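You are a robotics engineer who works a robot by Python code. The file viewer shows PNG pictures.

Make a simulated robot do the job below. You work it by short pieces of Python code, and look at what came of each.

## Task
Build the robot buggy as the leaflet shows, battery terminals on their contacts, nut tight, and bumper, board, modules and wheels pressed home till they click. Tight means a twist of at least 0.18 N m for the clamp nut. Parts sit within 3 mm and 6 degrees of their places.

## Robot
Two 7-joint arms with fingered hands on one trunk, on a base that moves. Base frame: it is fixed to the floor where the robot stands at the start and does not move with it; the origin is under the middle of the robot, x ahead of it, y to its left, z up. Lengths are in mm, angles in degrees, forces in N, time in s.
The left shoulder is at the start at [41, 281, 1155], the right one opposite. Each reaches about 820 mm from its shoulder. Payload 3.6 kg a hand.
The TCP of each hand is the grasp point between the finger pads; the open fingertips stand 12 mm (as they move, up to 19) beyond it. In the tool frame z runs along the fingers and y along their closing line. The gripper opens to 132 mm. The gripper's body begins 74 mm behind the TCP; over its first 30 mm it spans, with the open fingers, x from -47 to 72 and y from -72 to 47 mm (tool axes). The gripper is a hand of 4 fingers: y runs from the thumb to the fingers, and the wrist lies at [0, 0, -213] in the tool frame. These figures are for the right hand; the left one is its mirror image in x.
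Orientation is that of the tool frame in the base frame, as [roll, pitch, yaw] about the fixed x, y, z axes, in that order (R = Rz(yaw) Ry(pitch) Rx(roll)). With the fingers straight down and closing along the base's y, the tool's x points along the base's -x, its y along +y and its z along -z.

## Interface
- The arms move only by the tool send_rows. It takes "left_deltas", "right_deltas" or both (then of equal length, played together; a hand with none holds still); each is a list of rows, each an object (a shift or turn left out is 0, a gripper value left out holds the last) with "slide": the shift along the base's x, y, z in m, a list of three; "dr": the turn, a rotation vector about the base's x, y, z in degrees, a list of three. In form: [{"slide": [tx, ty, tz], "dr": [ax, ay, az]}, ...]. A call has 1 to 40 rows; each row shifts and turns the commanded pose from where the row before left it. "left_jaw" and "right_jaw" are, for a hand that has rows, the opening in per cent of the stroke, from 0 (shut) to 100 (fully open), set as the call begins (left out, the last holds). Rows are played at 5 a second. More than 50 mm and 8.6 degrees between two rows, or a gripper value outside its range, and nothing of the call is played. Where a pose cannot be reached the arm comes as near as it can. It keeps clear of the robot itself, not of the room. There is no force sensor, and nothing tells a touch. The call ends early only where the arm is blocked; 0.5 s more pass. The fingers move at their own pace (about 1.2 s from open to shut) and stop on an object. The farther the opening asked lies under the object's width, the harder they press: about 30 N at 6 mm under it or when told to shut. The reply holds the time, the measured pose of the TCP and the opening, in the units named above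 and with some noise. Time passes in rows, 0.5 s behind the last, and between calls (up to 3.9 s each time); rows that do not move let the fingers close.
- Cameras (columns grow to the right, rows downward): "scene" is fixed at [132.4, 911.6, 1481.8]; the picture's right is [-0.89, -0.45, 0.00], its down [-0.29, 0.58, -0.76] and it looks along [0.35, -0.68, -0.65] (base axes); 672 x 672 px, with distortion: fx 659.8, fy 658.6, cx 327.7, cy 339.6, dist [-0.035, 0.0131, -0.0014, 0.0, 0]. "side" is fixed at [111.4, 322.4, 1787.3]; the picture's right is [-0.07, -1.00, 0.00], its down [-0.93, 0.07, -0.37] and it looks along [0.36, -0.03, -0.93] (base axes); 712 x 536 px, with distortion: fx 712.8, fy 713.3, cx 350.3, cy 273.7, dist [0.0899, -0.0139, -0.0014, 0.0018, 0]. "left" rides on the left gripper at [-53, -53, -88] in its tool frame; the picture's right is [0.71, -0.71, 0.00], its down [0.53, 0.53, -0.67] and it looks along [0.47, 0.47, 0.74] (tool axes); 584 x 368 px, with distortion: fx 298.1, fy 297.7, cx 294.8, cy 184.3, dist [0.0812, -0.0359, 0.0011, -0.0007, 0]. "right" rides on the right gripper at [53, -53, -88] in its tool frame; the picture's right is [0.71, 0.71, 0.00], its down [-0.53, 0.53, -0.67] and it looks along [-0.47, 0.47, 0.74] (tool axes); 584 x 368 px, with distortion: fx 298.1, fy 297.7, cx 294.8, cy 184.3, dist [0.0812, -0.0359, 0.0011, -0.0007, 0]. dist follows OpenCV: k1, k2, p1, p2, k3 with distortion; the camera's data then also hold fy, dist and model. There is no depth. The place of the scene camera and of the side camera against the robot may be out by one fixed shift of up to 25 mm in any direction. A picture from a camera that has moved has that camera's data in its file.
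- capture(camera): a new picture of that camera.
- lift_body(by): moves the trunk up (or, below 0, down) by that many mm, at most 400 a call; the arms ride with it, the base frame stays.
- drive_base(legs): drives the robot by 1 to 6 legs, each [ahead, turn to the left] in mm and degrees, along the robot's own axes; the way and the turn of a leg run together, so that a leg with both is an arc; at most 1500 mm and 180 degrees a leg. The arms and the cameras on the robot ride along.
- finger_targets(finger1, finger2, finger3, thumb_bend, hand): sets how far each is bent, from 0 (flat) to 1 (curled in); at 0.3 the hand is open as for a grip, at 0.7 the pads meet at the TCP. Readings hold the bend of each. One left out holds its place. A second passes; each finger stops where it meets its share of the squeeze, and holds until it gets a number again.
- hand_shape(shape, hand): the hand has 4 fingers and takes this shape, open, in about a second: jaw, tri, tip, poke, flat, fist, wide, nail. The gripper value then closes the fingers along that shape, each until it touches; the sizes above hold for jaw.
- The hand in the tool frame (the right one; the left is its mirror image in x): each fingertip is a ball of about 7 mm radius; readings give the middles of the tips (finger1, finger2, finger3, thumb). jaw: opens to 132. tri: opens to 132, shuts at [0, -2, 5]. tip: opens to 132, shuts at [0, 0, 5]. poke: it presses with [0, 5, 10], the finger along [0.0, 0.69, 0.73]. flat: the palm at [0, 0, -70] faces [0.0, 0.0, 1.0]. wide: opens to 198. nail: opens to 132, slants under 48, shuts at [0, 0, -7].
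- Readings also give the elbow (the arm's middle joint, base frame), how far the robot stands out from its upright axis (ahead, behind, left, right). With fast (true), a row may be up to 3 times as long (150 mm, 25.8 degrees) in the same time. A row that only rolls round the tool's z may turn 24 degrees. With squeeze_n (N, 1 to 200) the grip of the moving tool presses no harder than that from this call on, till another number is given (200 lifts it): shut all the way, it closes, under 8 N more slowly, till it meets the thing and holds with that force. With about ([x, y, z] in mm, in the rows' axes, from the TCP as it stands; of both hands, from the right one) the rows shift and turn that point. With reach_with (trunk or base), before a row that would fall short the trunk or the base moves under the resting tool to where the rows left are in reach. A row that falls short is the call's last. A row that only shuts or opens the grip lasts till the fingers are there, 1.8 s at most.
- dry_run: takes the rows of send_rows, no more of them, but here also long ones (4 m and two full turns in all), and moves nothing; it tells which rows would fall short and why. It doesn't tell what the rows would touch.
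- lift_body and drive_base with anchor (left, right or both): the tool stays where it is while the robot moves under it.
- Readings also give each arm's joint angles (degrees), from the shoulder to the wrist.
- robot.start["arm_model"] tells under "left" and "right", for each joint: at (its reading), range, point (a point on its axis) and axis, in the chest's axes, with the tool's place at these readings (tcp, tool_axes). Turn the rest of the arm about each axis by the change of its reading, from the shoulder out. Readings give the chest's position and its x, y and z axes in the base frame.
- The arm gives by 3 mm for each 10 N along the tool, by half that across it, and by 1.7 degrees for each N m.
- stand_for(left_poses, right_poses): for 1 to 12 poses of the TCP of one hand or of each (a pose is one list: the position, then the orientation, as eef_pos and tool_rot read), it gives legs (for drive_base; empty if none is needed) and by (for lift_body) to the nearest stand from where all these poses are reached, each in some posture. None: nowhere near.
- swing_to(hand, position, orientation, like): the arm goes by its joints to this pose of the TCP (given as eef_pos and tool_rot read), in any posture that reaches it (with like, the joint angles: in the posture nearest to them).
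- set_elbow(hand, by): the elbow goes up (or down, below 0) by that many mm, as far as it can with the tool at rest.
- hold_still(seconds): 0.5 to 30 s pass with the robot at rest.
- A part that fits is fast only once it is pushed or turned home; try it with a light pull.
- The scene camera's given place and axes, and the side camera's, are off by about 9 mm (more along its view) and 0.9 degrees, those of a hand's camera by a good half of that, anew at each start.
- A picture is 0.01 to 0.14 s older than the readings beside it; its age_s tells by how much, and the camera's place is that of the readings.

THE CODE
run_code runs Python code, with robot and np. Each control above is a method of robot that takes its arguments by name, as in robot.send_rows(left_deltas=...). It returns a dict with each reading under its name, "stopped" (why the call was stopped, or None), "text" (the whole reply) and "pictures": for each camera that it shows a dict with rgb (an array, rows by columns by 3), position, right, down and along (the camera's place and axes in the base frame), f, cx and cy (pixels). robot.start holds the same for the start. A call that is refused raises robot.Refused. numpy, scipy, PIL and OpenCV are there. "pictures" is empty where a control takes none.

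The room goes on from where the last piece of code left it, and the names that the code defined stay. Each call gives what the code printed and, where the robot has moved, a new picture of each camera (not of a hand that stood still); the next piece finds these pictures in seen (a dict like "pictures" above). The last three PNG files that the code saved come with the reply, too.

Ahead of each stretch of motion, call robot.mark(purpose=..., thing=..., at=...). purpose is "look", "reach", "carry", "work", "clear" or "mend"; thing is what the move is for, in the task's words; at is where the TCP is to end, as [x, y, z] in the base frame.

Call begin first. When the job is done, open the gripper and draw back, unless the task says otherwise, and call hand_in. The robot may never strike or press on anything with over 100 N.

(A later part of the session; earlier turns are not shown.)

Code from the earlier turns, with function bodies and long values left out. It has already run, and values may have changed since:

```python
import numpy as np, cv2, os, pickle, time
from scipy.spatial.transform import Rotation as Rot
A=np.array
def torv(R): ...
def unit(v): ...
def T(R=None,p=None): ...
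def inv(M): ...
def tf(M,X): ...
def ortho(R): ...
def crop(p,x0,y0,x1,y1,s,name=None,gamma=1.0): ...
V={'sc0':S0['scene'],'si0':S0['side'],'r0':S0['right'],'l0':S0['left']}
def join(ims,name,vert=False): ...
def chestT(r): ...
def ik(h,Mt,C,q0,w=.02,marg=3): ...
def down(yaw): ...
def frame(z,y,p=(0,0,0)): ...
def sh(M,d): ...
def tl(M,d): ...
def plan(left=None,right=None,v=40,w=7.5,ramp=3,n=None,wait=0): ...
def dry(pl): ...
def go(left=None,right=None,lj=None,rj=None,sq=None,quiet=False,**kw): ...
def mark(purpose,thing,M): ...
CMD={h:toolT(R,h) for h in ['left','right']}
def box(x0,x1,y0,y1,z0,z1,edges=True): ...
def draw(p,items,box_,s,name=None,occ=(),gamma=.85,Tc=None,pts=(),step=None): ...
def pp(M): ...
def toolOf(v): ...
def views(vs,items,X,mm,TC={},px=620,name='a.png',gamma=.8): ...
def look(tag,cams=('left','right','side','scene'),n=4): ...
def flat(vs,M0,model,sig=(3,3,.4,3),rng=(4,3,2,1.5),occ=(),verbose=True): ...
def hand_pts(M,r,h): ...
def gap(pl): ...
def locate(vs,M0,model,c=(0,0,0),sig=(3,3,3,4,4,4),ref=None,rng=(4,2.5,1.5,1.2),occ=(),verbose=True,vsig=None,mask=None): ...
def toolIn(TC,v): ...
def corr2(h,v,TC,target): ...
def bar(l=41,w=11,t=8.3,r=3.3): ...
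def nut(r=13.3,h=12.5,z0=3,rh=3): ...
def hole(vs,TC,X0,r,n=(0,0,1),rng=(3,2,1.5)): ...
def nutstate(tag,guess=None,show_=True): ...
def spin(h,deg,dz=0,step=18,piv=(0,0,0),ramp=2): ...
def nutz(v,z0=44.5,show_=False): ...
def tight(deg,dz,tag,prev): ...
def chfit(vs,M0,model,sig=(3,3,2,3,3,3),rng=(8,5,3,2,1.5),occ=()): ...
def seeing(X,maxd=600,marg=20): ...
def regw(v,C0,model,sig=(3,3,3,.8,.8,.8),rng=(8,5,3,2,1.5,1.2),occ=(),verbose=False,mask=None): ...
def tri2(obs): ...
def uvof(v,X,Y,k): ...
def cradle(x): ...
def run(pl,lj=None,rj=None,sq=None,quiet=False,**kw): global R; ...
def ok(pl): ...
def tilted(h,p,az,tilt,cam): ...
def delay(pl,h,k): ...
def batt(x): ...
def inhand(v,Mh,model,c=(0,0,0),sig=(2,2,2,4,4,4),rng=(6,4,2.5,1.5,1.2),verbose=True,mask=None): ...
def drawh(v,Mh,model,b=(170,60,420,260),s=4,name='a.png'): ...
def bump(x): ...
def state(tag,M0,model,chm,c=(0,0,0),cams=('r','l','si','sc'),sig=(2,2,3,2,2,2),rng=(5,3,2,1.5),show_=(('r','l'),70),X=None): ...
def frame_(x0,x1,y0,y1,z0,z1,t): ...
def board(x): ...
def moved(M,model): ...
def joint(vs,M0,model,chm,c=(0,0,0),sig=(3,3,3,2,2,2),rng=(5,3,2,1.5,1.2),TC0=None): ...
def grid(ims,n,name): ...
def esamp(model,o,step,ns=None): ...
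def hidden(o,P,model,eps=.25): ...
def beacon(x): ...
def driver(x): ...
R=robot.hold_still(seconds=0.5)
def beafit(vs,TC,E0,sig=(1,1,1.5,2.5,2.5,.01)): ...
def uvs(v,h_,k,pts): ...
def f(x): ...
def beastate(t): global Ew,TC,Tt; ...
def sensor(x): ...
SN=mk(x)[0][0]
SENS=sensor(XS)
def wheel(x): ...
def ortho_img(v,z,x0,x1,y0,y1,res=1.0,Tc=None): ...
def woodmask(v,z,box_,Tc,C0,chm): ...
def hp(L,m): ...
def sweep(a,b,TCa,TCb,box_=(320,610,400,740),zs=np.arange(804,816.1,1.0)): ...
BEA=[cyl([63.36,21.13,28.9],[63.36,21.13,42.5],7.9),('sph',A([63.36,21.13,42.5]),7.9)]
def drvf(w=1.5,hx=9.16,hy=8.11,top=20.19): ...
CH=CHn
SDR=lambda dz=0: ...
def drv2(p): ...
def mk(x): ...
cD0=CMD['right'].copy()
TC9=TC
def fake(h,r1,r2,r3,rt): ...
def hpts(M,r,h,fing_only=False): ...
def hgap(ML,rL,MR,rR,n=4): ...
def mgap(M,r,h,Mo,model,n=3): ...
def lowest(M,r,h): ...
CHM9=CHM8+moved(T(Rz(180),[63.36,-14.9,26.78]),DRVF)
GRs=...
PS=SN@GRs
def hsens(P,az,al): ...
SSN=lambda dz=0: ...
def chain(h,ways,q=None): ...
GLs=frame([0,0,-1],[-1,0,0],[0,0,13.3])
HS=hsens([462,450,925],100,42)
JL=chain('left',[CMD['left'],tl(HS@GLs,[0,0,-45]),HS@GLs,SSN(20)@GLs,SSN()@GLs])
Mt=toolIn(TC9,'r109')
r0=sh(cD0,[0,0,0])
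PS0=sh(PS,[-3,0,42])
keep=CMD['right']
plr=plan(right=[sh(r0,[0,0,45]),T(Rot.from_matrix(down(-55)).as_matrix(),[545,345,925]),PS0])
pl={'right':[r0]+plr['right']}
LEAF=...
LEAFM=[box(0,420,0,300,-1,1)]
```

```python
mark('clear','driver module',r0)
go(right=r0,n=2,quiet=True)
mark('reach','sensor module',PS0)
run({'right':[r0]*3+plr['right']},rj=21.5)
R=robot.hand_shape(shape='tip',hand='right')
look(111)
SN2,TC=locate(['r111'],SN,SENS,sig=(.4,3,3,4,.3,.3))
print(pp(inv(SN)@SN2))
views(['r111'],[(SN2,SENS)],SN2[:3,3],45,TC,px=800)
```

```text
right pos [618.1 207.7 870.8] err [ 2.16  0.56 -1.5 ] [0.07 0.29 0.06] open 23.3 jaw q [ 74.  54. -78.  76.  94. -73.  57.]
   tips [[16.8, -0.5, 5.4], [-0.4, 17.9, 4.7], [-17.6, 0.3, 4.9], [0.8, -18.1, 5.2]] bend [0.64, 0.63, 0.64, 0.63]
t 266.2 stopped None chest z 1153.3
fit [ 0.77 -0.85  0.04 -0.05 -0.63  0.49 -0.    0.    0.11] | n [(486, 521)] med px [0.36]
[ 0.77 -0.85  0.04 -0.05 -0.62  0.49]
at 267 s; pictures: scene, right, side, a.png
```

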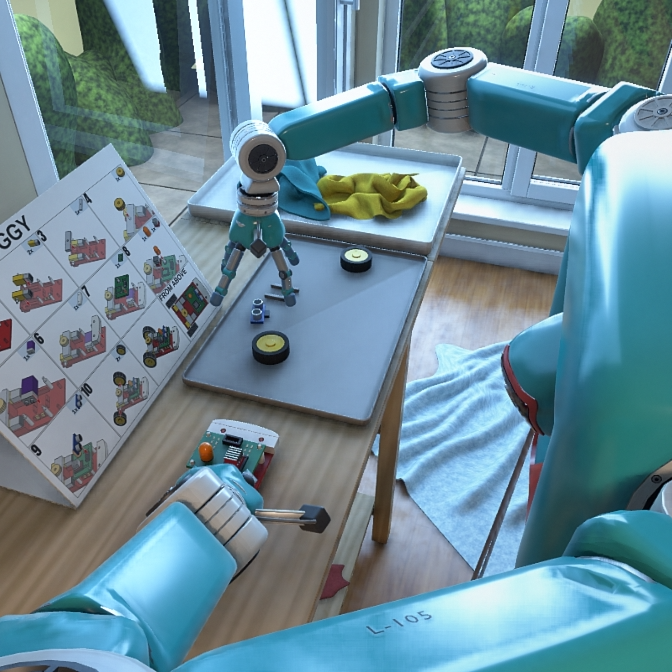

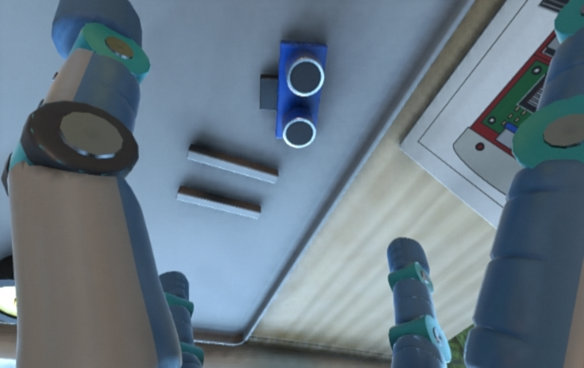

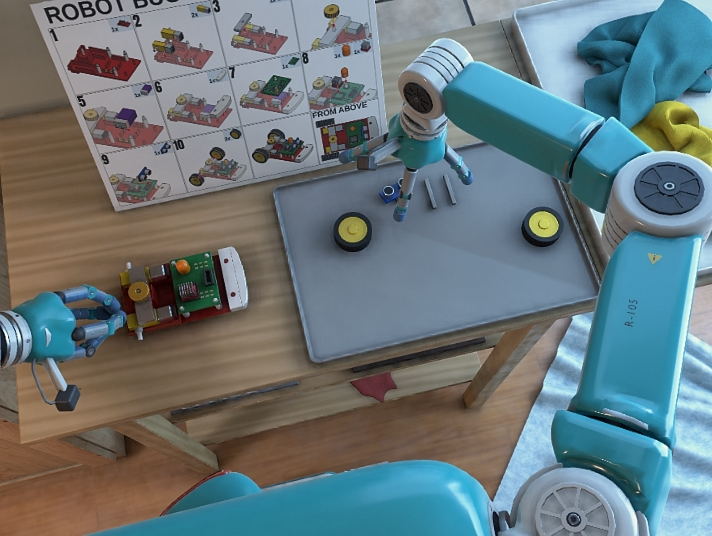

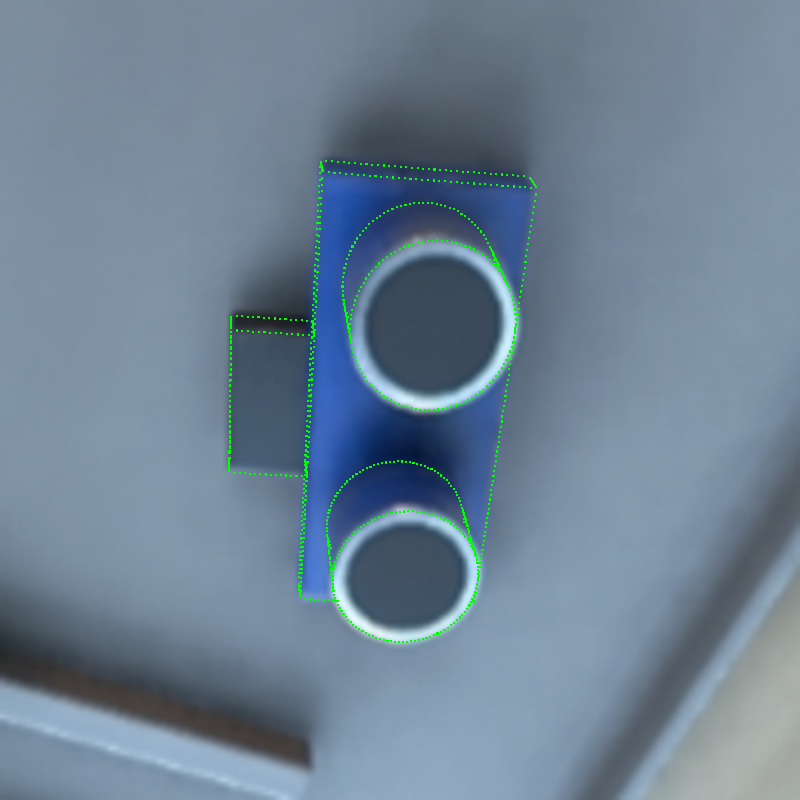

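```python
c=corr2('right','r111',TC,SN2@GRs); print(pp(c),pp(PS))
c=sh(c,[0,0,.8])
mark('reach','sensor module',c)
go(right=c,v=11,rj=26,wait=1)
look(112,('right',))
SN3,TC=locate(['r112'],SN2,SENS,sig=(2,3,3,4,.5,.5))
Tt=toolIn(TC,'r112'); print('tool in sensor',pp(inv(SN3)@Tt)[:3],'want',GRs[:3,3]); print(tf(inv(SN3)@Tt,A(R['right_fingertips'])))
views(['r112'],[(SN3,SENS)],SN3[:3,3],45,TC,px=800)
```

```text
[ 618.03  207.03  834.3  -179.43   -6.14   77.13] [618.94 207.14 830.3  180.    -6.    77.37]
right pos [619.  208.  833.6] err [ 0.97  0.97 -1.5 ] [0.11 0.21 0.29] open 30.8 tip q [ 73.  52. -81.  73.  94. -69.  55.]
   tips [[93.5, -0.2, -6.6], [-0.4, 21.8, 4.8], [-93.2, 0.1, -6.9], [-0.3, -24.3, 5.2]] bend [0.07, 0.61, 0.08, 0.59]
t 269.0 stopped None chest z 1147.9
fit [ 1.9   0.21 -0.27  0.19 -0.36  1.01 -0.   -0.    0.01] | n [(460, 505)] med px [0.26]
tool in sensor [15.93 12.87 -0.75] want [15.17 13.4  -0.34]
[[ 31.64 -58.16  58.37]
 [ 11.51  26.9   16.04]
 [ 13.68  84.45 -60.79]
 [ 10.29  -2.88 -19.14]]
at 269 s; pictures: scene, right, side, a.png
```

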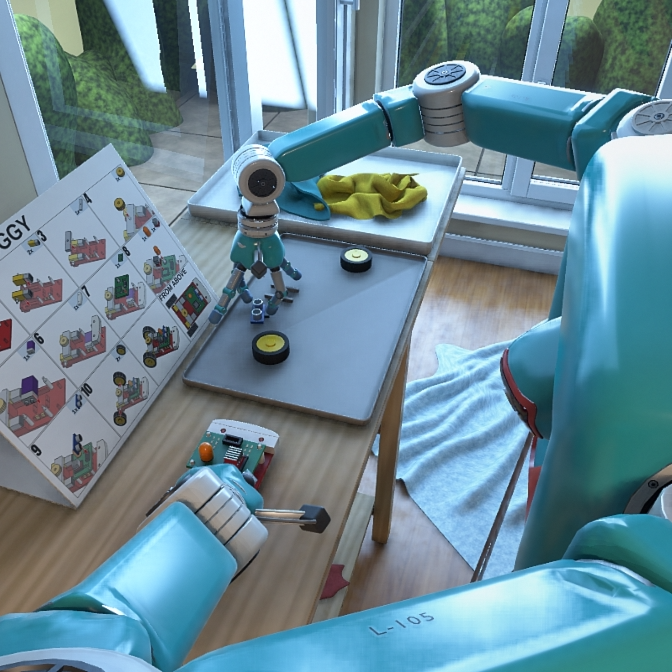

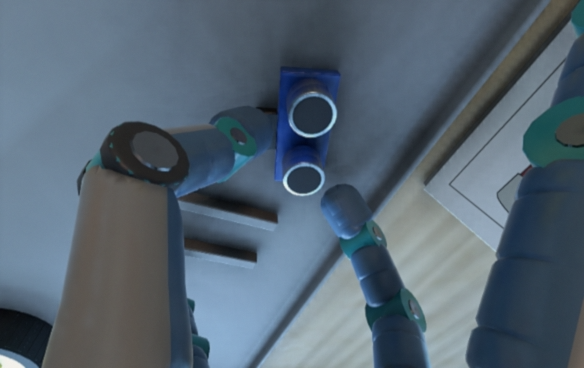

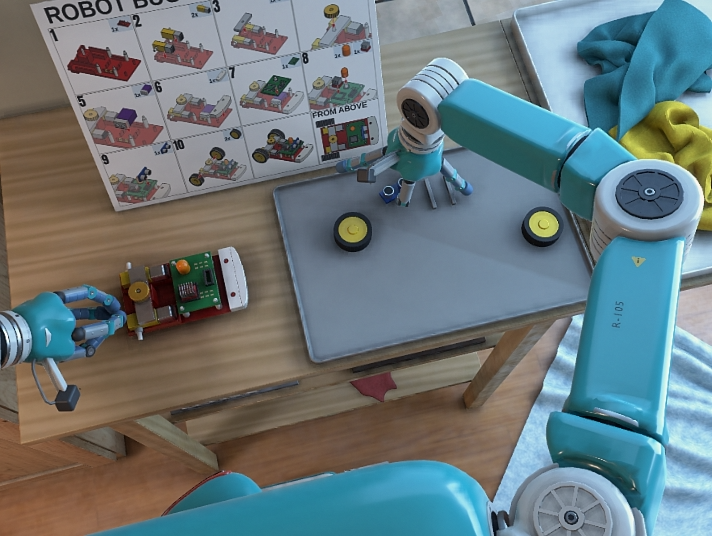

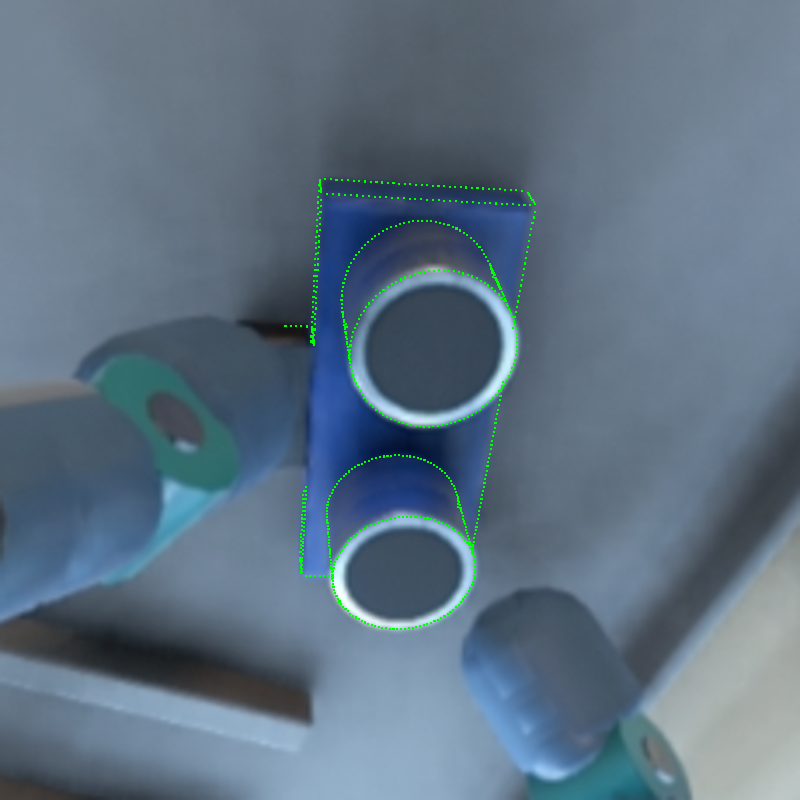

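```python
g=sh(CMD['right'],SN[:3,:3]@A([-1.0,.5,.4]))
S=[CMD['right']]+[g]*5+[sh(g,[0,0,4]),sh(g,[-1,1,12]),sh(g,[-3,3,24])]
run({'right':S},rj=0,sq=20)
look(113,('right',))
MhS=inhand('r113',inv(GRs),SENS,c=(10,13,0),sig=(2,2,2,6,6,6))
print('tool in sensor',inv(MhS)[:3,3],torv(inv(MhS)[:3,:3]@GRs[:3,:3].T))
drawh('r113',MhS,SENS,b=(220,40,400,220),s=5)
```

```text
right pos [617.3 211.7 857.6] err [ 1.68  1.93 -0.5 ] [0.11 0.21 0.29] open 11.9 tip q [ 75.  53. -80.  75.  95. -71.  57.]
   tips [[80.1, -0.3, 1.0], [-0.9, 8.1, 5.1], [-80.2, 0.3, 1.8], [-0.1, -15.3, 4.9]] bend [0.22, 0.7, 0.23, 0.64]
t 271.1 stopped None chest z 1147.9
fit [-0.04 -0.8  -3.8  -4.39  0.25  0.65] | n [(373, 417)] med px [0.3]
tool in sensor [15.21 13.87  3.57] [ 4.39 -0.25 -0.65]
at 271 s; pictures: scene, right, side, a.png
```

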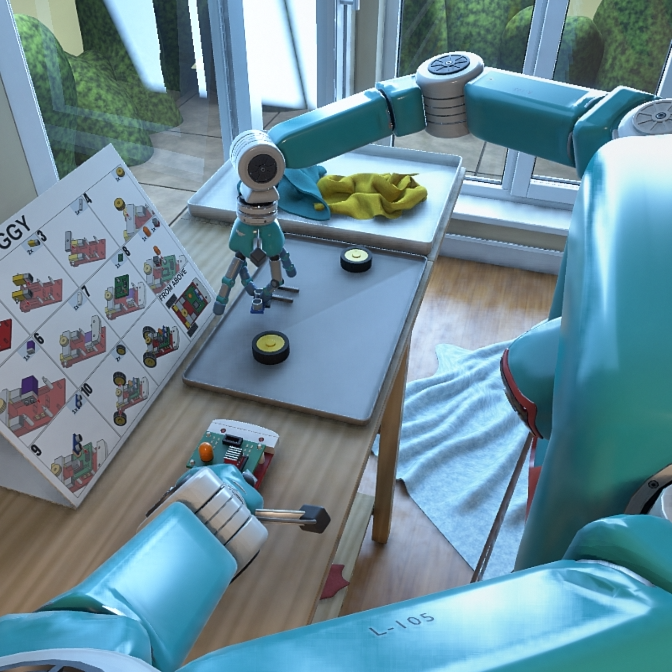

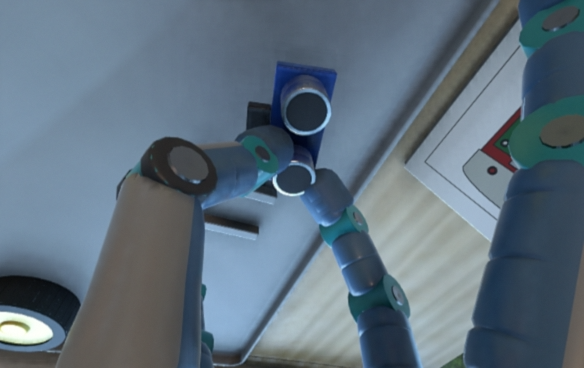

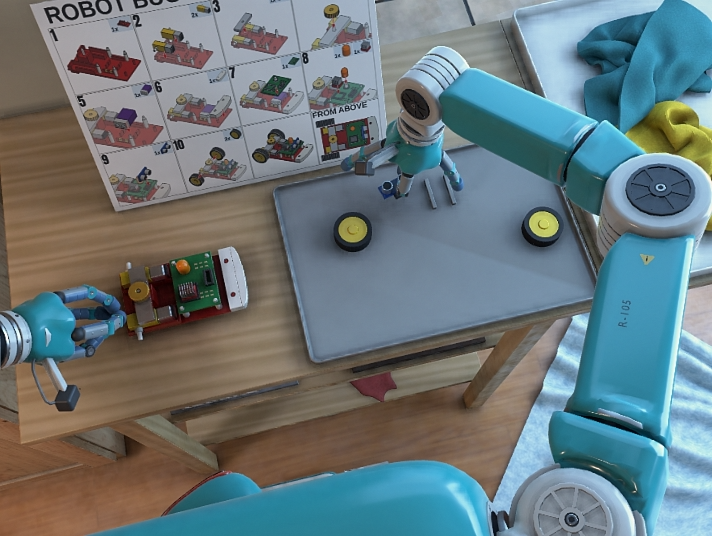

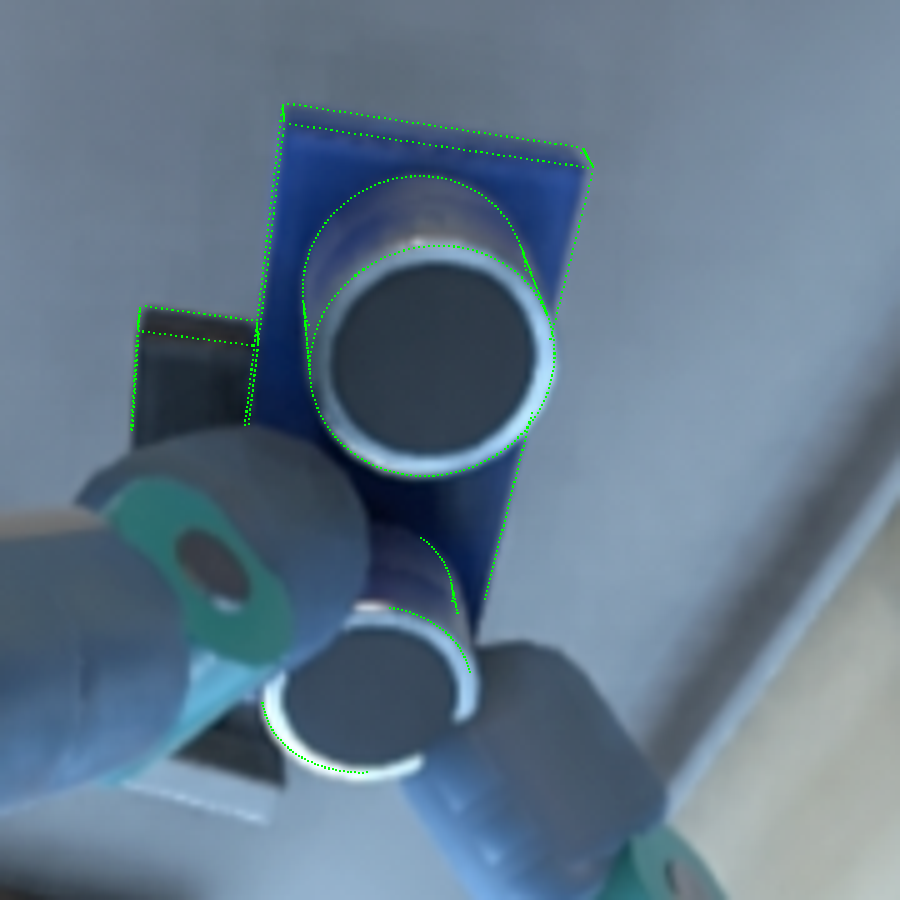

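```python
HS=hsens([462,445,925],100,42)
HR=HS@inv(MhS); HL=HS@GLs; HL0=tl(HL,[0,0,-28])
c=CMD['right']
pl=plan(left=[sh(T(Rot.from_matrix(CMD['left'][:3,:3]).as_matrix(),CMD['left'][:3,3]),[0,-5,25]),tl(HL,[0,0,-70]),HL0],right=[sh(c,[-12,12,40]),HR],v=36,w=7.5)
print(len(pl['left'])); ok(pl)
fl=fake('left',95,40,95,40); fr=R
for i in range(0,len(pl['left']),2):
    print(i,hgap(pl['left'][i],fl,pl['right'][i],fr,1),mgap(pl['left'][i],fl,'left',CH,CHM9,1),lowest(pl['right'][i],fr,'right'))
print(hgap(HL,fake('left',95,15,95,15),HR,R,6),hgap(HL,fake('left',80,5,80,5),HR,R,6))
```

```text
23
DRY: ['every row is in reach']
0 [('Lf1-Rca', 292.7)] [(46.3, 'th0', [-38.0, -75.0, 62.0])] (839.5, 'f30')
2 [('Lf1-Rca', 279.9)] [(61.9, 'th0', [-33.0, -76.0, 87.0])] (857.3, 'f30')
4 [('Lf1-Rca', 236.2)] [(69.9, 'th0', [-15.0, -79.0, 98.0])] (878.1, 'f30')
6 [('Lf1-Rca', 197.1)] [(70.6, 'f30', [-82.0, -33.0, 77.0])] (875.4, 'f30')
8 [('Lf1-Rca', 173.3)] [(64.4, 'f30', [-68.0, -54.0, 80.0])] (873.4, 'f30')
10 [('Lf1-Rf1', 137.2)] [(67.7, 'f30', [-49.0, -74.0, 87.0])] (872.4, 'f30')
12 [('Lf1-Rf1', 110.0)] [(75.7, 'f20', [18.0, -3.0, 125.0])] (872.6, 'f30')
14 [('Lth-Rf1', 93.1)] [(74.9, 'f20', [26.0, -8.0, 125.0])] (874.0, 'f30')
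16 [('Lth-Rf1', 55.1)] [(72.9, 'f20', [36.0, -14.0, 126.0])] (876.9, 'f30')
18 [('Lth-Rf1', 34.5)] [(73.4, 'f20', [47.0, -21.0, 128.0])] (881.1, 'f30')
20 [('Lth-Rf1', 27.7)] [(65.5, 'f20', [66.0, -27.0, 120.0])] (886.5, 'f30')
22 [('Lth-Rf2', 17.1)] [(46.2, 'f20', [84.0, -27.0, 100.0])] (889.2, 'f30')
[('Lth-Rth', 1.8), ('Lth-Rf2', 3.2), ('Lf3-Rf1', 8.5), ('Lf2-Rth', 14.4), ('Lf2-Rf2', 15.1), ('Lth-Rf1', 17.5)] [('Lth-Rth', 2.0), ('Lth-Rf2', 2.8), ('Lf3-Rf1', 5.3), ('Lf2-Rth', 6.9), ('Lf2-Rf2', 7.9), ('Lth-Rf1', 18.7)]
at 271 s; pictures: scene, side
```

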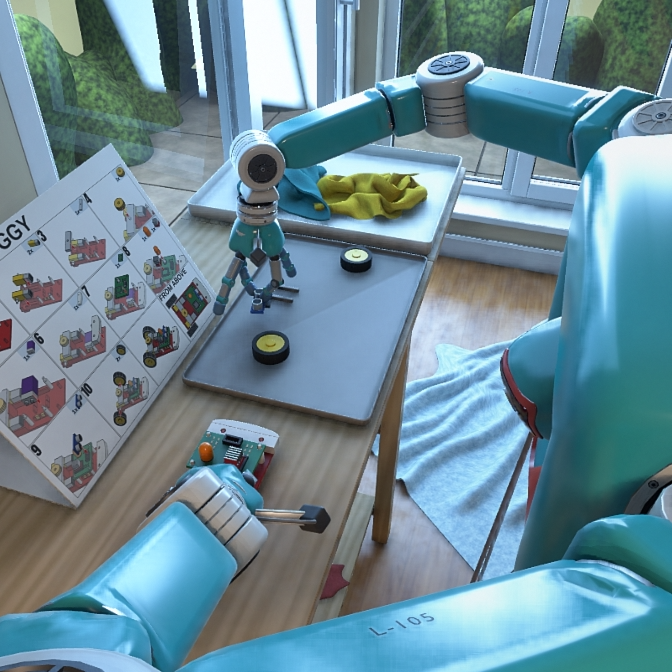

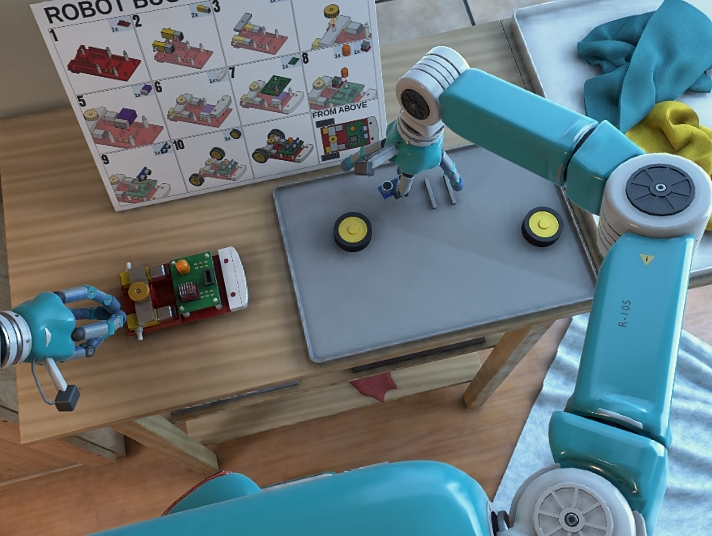

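```python
pl=plan(left=[tl(HL,[0,0,-62]),HL0],right=[sh(c,[-12,12,40]),HR],v=36,w=7.8)
print(len(pl['left']),min(mgap(m,fake('left',95,73,95,73),'left',CH,CHM9,1)[0][0] for m in pl['left'][:8]))
t=dry(pl); print(t[:100]); assert 'every row' in t
mark('carry','sensor module',HR)
R=robot.hand_shape(shape='tip',hand='left')
run(pl,lj=17)
look(114)
MhS=inhand('r114',MhS,SENS,c=(10,13,0),sig=(2,2,2,4,4,4))
Ms=toolOf('r114')@MhS
MhL=inhand('l114',inv(toolOf('l114'))@Ms,SENS,sig=(3,3,3,2,2,2))
print('L tool in sensor (by l cam)',pp(inv(MhL)),'(by r cam)',pp(inv(Ms)@toolOf('l114')))
drawh('l114',MhL,SENS,b=(200,40,400,220),s=4,name='a.png'); drawh('r114',MhS,SENS,b=(220,40,420,220),s=4,name='b.png')
```

```text
21 51.6
every row is in reach
left fingertips at the last pose, as now bent (base frame): [[467.0, 471.0, 95
left pos [457.6 471.5 956.8] err [ 0.4  -0.72  1.11] [-0.04  0.2   0.2 ] open 17.6 tip q [ 106.   45. -110.  106.  -45.   19.  -41.]
   tips [[-92.1, -0.4, -6.6], [0.0, 15.8, 4.5], [96.3, 1.0, -7.7], [-0.4, -15.7, 4.5]] bend [0.09, 0.65, 0.05, 0.65]
right pos [479.  441.2 936.7] err [ 1.79  2.57 -1.13] [-0.38 -0.15  0.17] open 11.9 tip q [ 62.  46. -60.  97. 110. -53. -10.]
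   tips [[74.6, -0.1, 4.1], [-0.9, 8.1, 5.1], [-75.3, 0.0, 3.7], [-0.1, -15.3, 4.9]] bend [0.28, 0.7, 0.28, 0.64]
t 276.4 stopped None chest z 1147.7
fit [-0.63  0.1   0.17  0.67  0.28  0.61] | n [(401, 436)] med px [0.33]
fit [ 0.92  1.98  3.45 -0.26 -1.5  -3.51] | n [(220, 303)] med px [0.25]
L tool in sensor (by l cam) [  4.18  -2.86  41.03 178.49  -0.33 -86.91] (by r cam) [  3.85  -0.91  44.59 179.98  -0.63 -90.44]
at 276 s; pictures: scene, right, left, side, a.png, b.png
```

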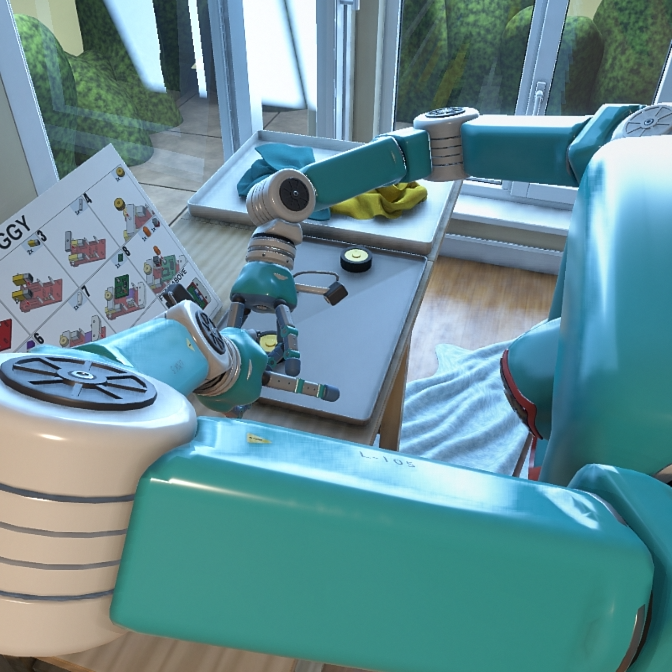

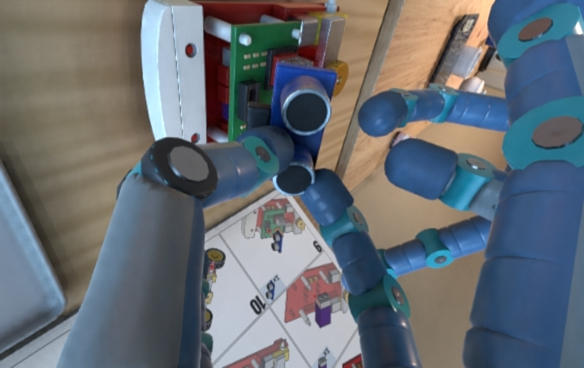

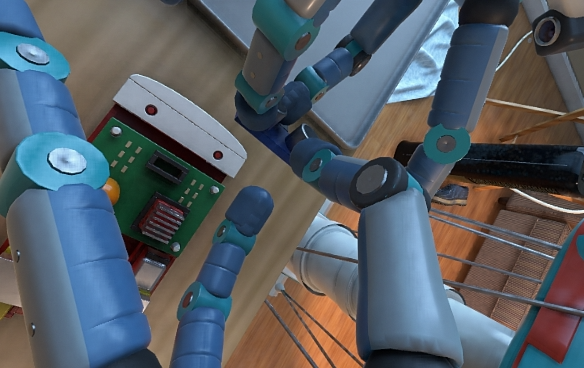

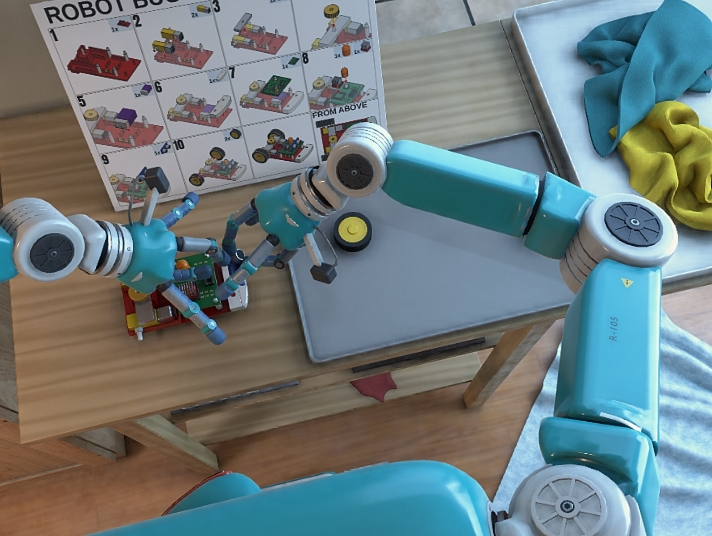

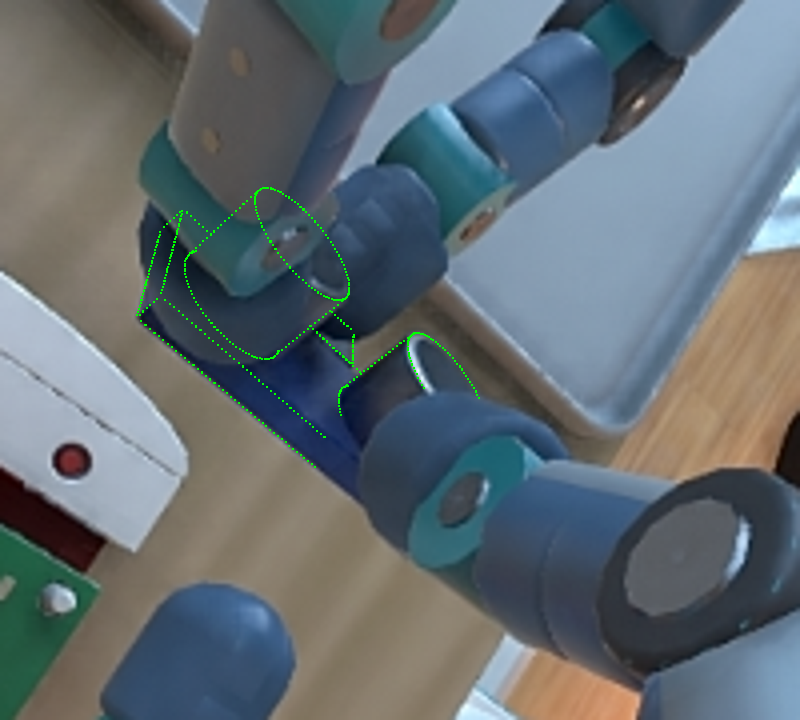

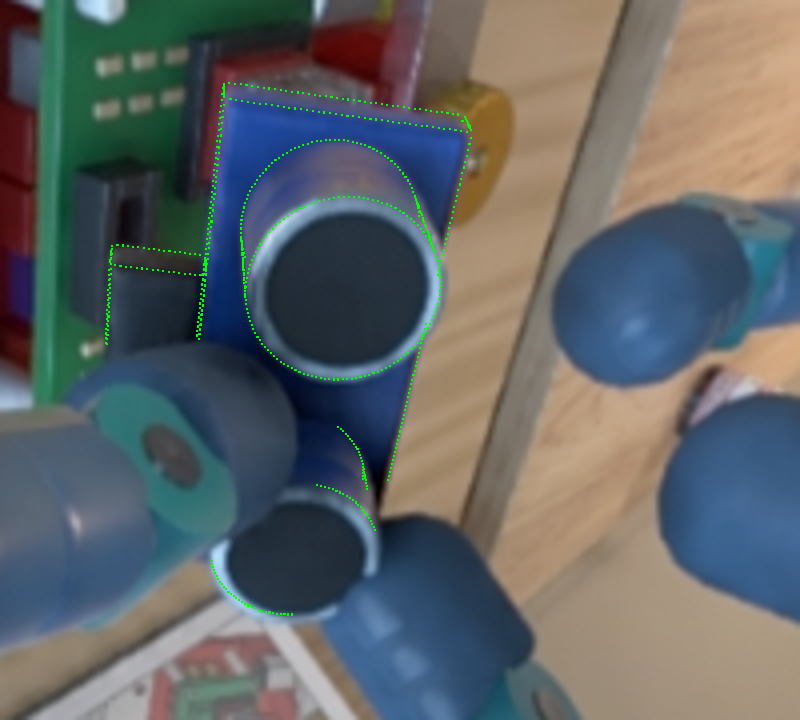

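```python
M,TC=joint(['r114','l114'],Ms,SENS,CHM9,sig=(3,3,3,1,1,1))
TL=toolIn(TC,'l114'); tipsL=tf(TL,A(R['left_fingertips']))
print(tf(inv(M),tipsL))
TIPM=[('sph',p,8) for p in A(R['left_fingertips'])[[1,3]]]
im1=draw(V['r114'],[(M,SENS,0),(TL,TIPM,0),(CH,CHM9,0)],(130,0,470,230),2.7,Tc=TC['r114'])
im2=draw(V['l114'],[(M,SENS,0),(TL,TIPM,0),(CH,CHM9,0)],(70,50,410,280),2.7,Tc=TC['l114'])
join([im1,im2],'a.png')
```

```text
part in chassis [137.39 -23.91  95.71   0.81 -41.34  -0.37]
  r114 tool in chassis [ 146.85  -10.34  108.76  135.3   -29.87 -111.02] cmd [147.27 -13.85 112.34] in part [ 15.66  13.68   3.41  86.07 -35.96 -82.95]
  l114 tool in chassis [ 112.54  -26.3   130.08 -139.03   -0.19  -89.65] cmd [110.65 -27.54 130.2 ] in part [  4.06  -1.95  42.23 179.62  -0.48 -89.34]
[[  3.43  90.2   48.06]
 [-11.77  -2.17  37.84]
 [  4.22 -98.19  50.74]
 [ 19.72  -1.41  37.63]]
at 276 s; pictures: a.png
```

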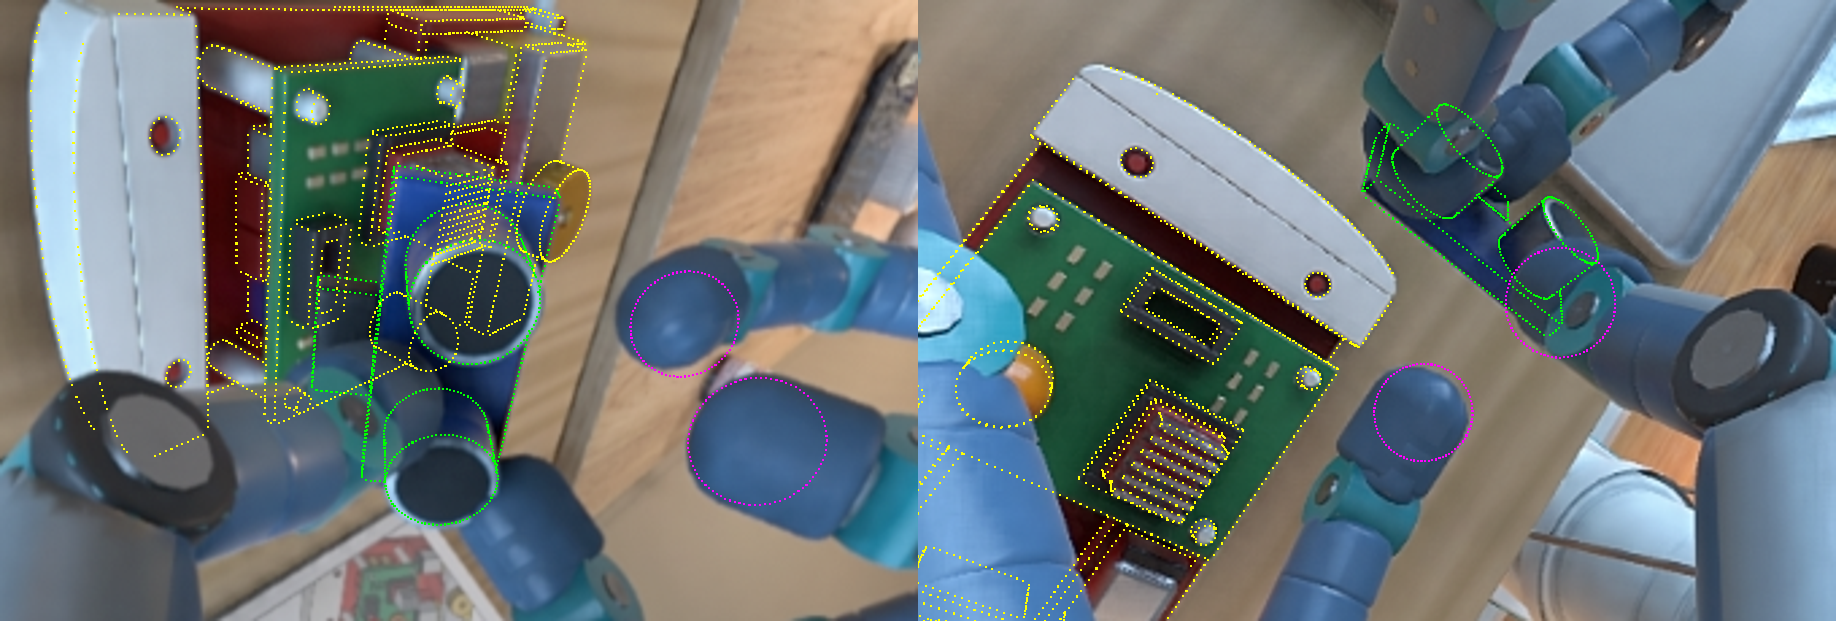

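```python
cur=T(TL[:3,:3],tf(M,[4.0,-2.2,41.7]))
want=M@sh(GLs,[0,-.3,1.0])
c=want@inv(cur)@CMD['left']
mid=sh(c,M[:3,:3]@A([0,0,14]))
mark('reach','sensor module',c)
go(left=[mid,c],v=8)
look(115,('left','right'))
M,TC=joint(['r115','l115'],toolOf('r115')@MhS,SENS,CHM9,sig=(3,3,3,1,1,1))
TL=toolIn(TC,'l115'); print(tf(inv(M)@TL,A(R['left_fingertips'])))
TIPM=[('sph',p,8) for p in A(R['left_fingertips'])[[1,3]]]
im1=draw(V['r115'],[(M,SENS,0),(TL,TIPM,0)],(230,50,410,230),5,Tc=TC['r115'])
im2=draw(V['l115'],[(M,SENS,0),(TL,TIPM,0)],(200,80,380,260),5,Tc=TC['l115'])
join([im1,im2],'a.png')
```

```text
left pos [462.2 458.2 934.4] err [0.15 0.43 1.93] [-0.05  0.09  0.28] open 17.6 tip q [ 104.   41. -110.  103.  -46.   16.  -40.]
   tips [[-92.1, -0.4, -6.6], [0.0, 15.8, 4.5], [96.3, 1.0, -7.7], [-0.4, -15.7, 4.5]] bend [0.09, 0.65, 0.05, 0.65]
t 277.9 stopped None chest z 1147.7
part in chassis [137.9  -23.42  95.66   0.16 -44.32   1.37]
  r115 tool in chassis [ 147.39  -10.4   108.78  135.34  -29.71 -111.21] cmd [147.27 -13.85 112.34] in part [ 16.17  12.8    2.51  82.45 -36.14 -82.34]
  l115 tool in chassis [ 126.39  -23.66  107.19 -138.39    0.67  -89.6 ] cmd [125.74 -25.35 106.98] in part [ -0.18   0.07  16.29 177.3   -0.35 -91.16]
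[[  2.4   92.18  22.31]
 [-16.17   0.37  12.54]
 [ -2.76 -96.15  24.62]
 [ 15.3    0.13  11.06]]
at 278 s; pictures: scene, left, side, a.png
```

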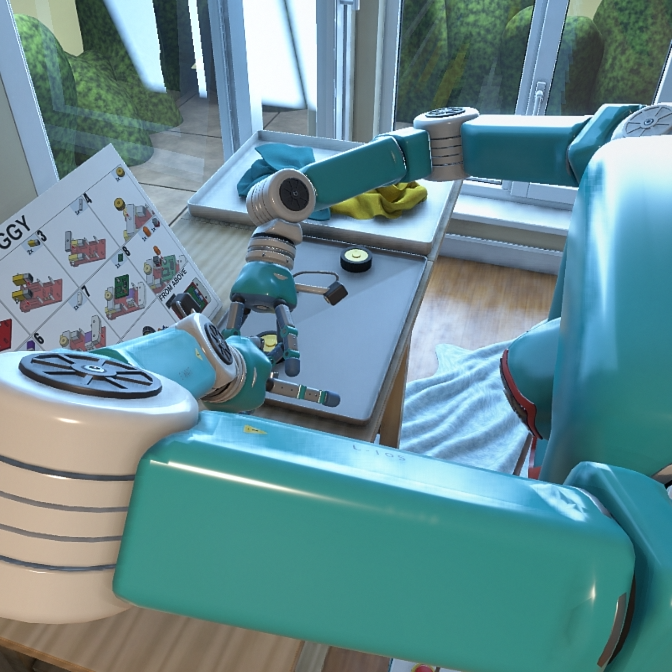

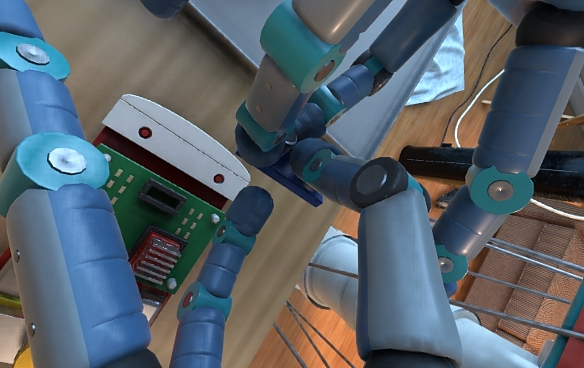

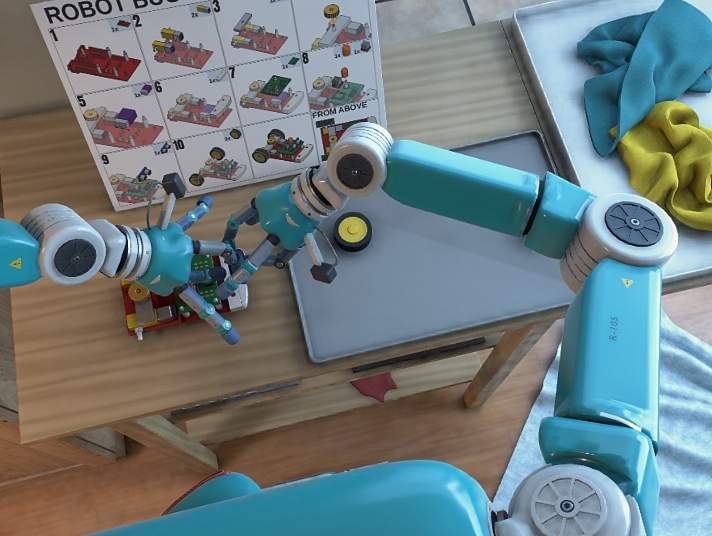

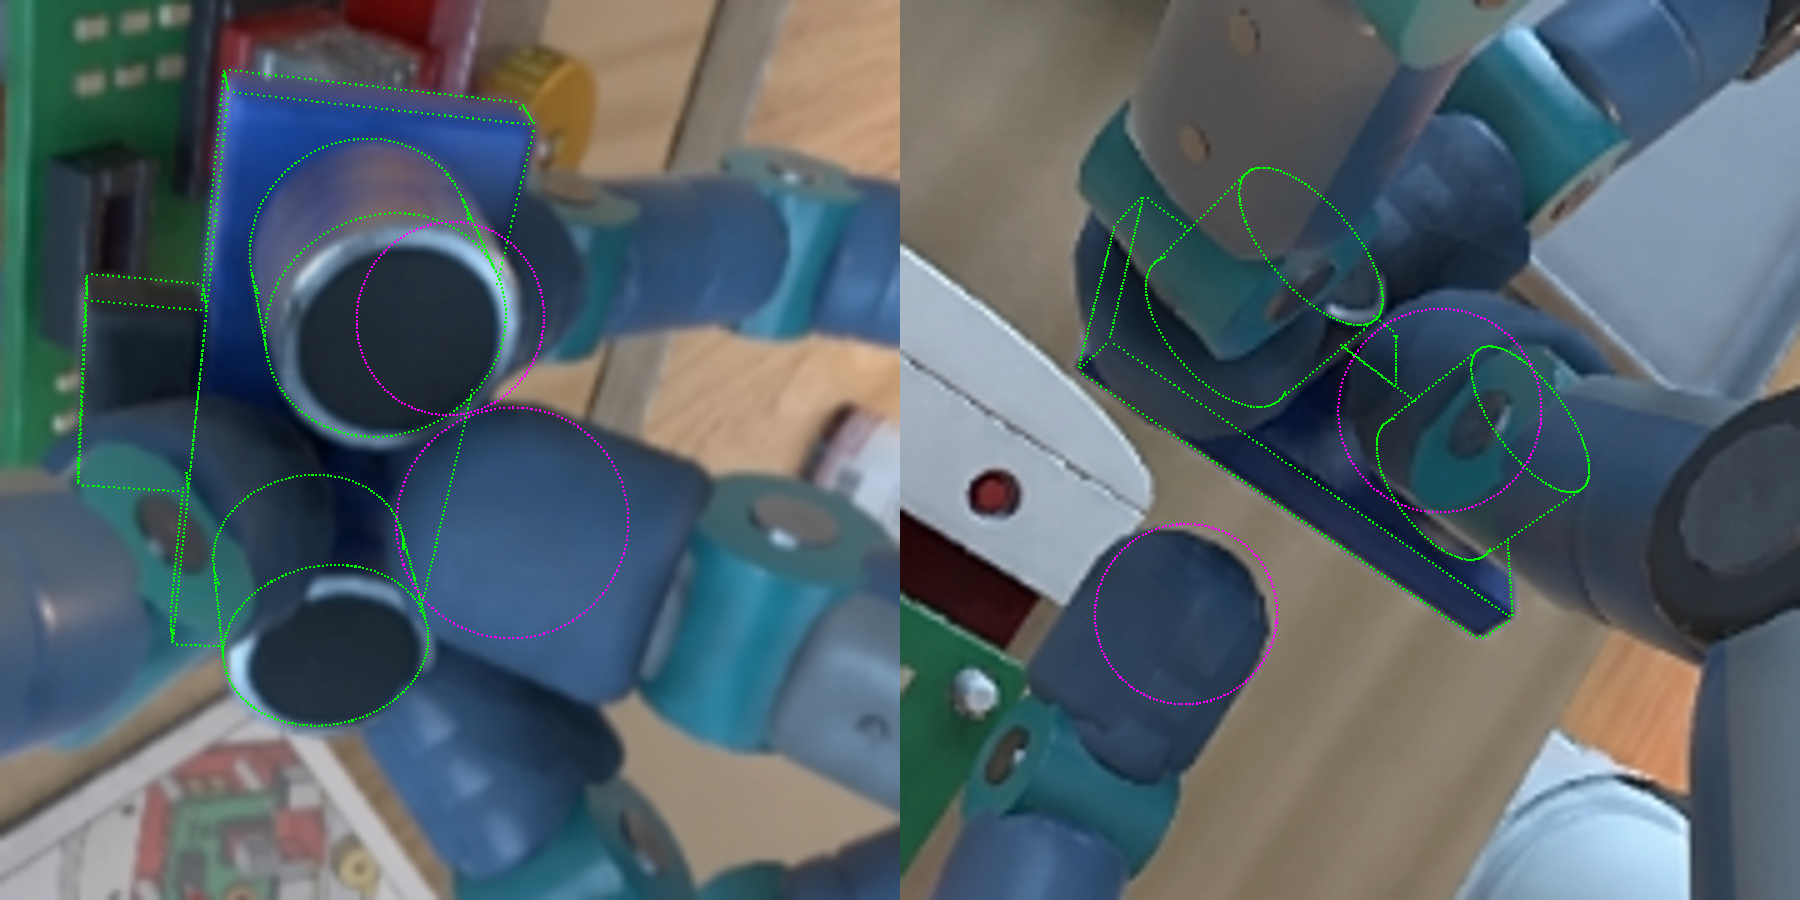

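```python
Mh2=inhand('r115',MhS,SENS,c=(10,13,0),sig=(1,1,1,8,8,8),rng=(8,6,4,2.5,1.5,1.2))
print('change',pp(inv(MhS)@Mh2))
M,TC=joint(['r115','l115'],toolOf('r115')@Mh2,SENS,CHM9,c=(10,13,0),sig=(3,3,3,3,3,3),rng=(4,3,2,1.5,1.2))
TL=toolIn(TC,'l115'); print(tf(inv(M)@TL,A(R['left_fingertips'])))
im1=draw(V['r115'],[(M,SENS,0),(TL,TIPM,0)],(230,50,410,230),5,Tc=TC['r115'])
im2=draw(V['l115'],[(M,SENS,0),(TL,TIPM,0)],(200,80,380,260),5,Tc=TC['l115'])
join([im1,im2],'a.png')
join([crop(V[v],230,50,410,230,3.4,gamma=.7) for v in('r113','r114','r115')],'b.png')
```

```text
fit [-2.43  1.53  0.95  0.48 -5.29  3.21] | n [(318, 383)] med px [0.32]
change [-1.64  0.99 -0.04  0.33 -5.3   3.2 ]
part in chassis [138.28 -23.54  95.71  -2.16 -46.25   3.54]
  r115 tool in chassis [ 147.18  -10.3   108.58  135.35  -29.73 -111.23] cmd [147.27 -13.85 112.34] in part [ 16.01  12.59   2.37  80.17 -35.14 -82.5 ]
  l115 tool in chassis [ 126.55  -23.47  107.35 -138.47    0.59  -89.56] cmd [125.74 -25.35 106.98] in part [  0.32   0.17  16.52 175.23   0.33 -92.57]
[[  5.39  92.1   23.58]
 [-15.79   0.91  13.35]
 [ -4.35 -96.06  23.73]
 [ 15.59  -0.08  10.73]]
at 278 s; pictures: a.png, b.png
```

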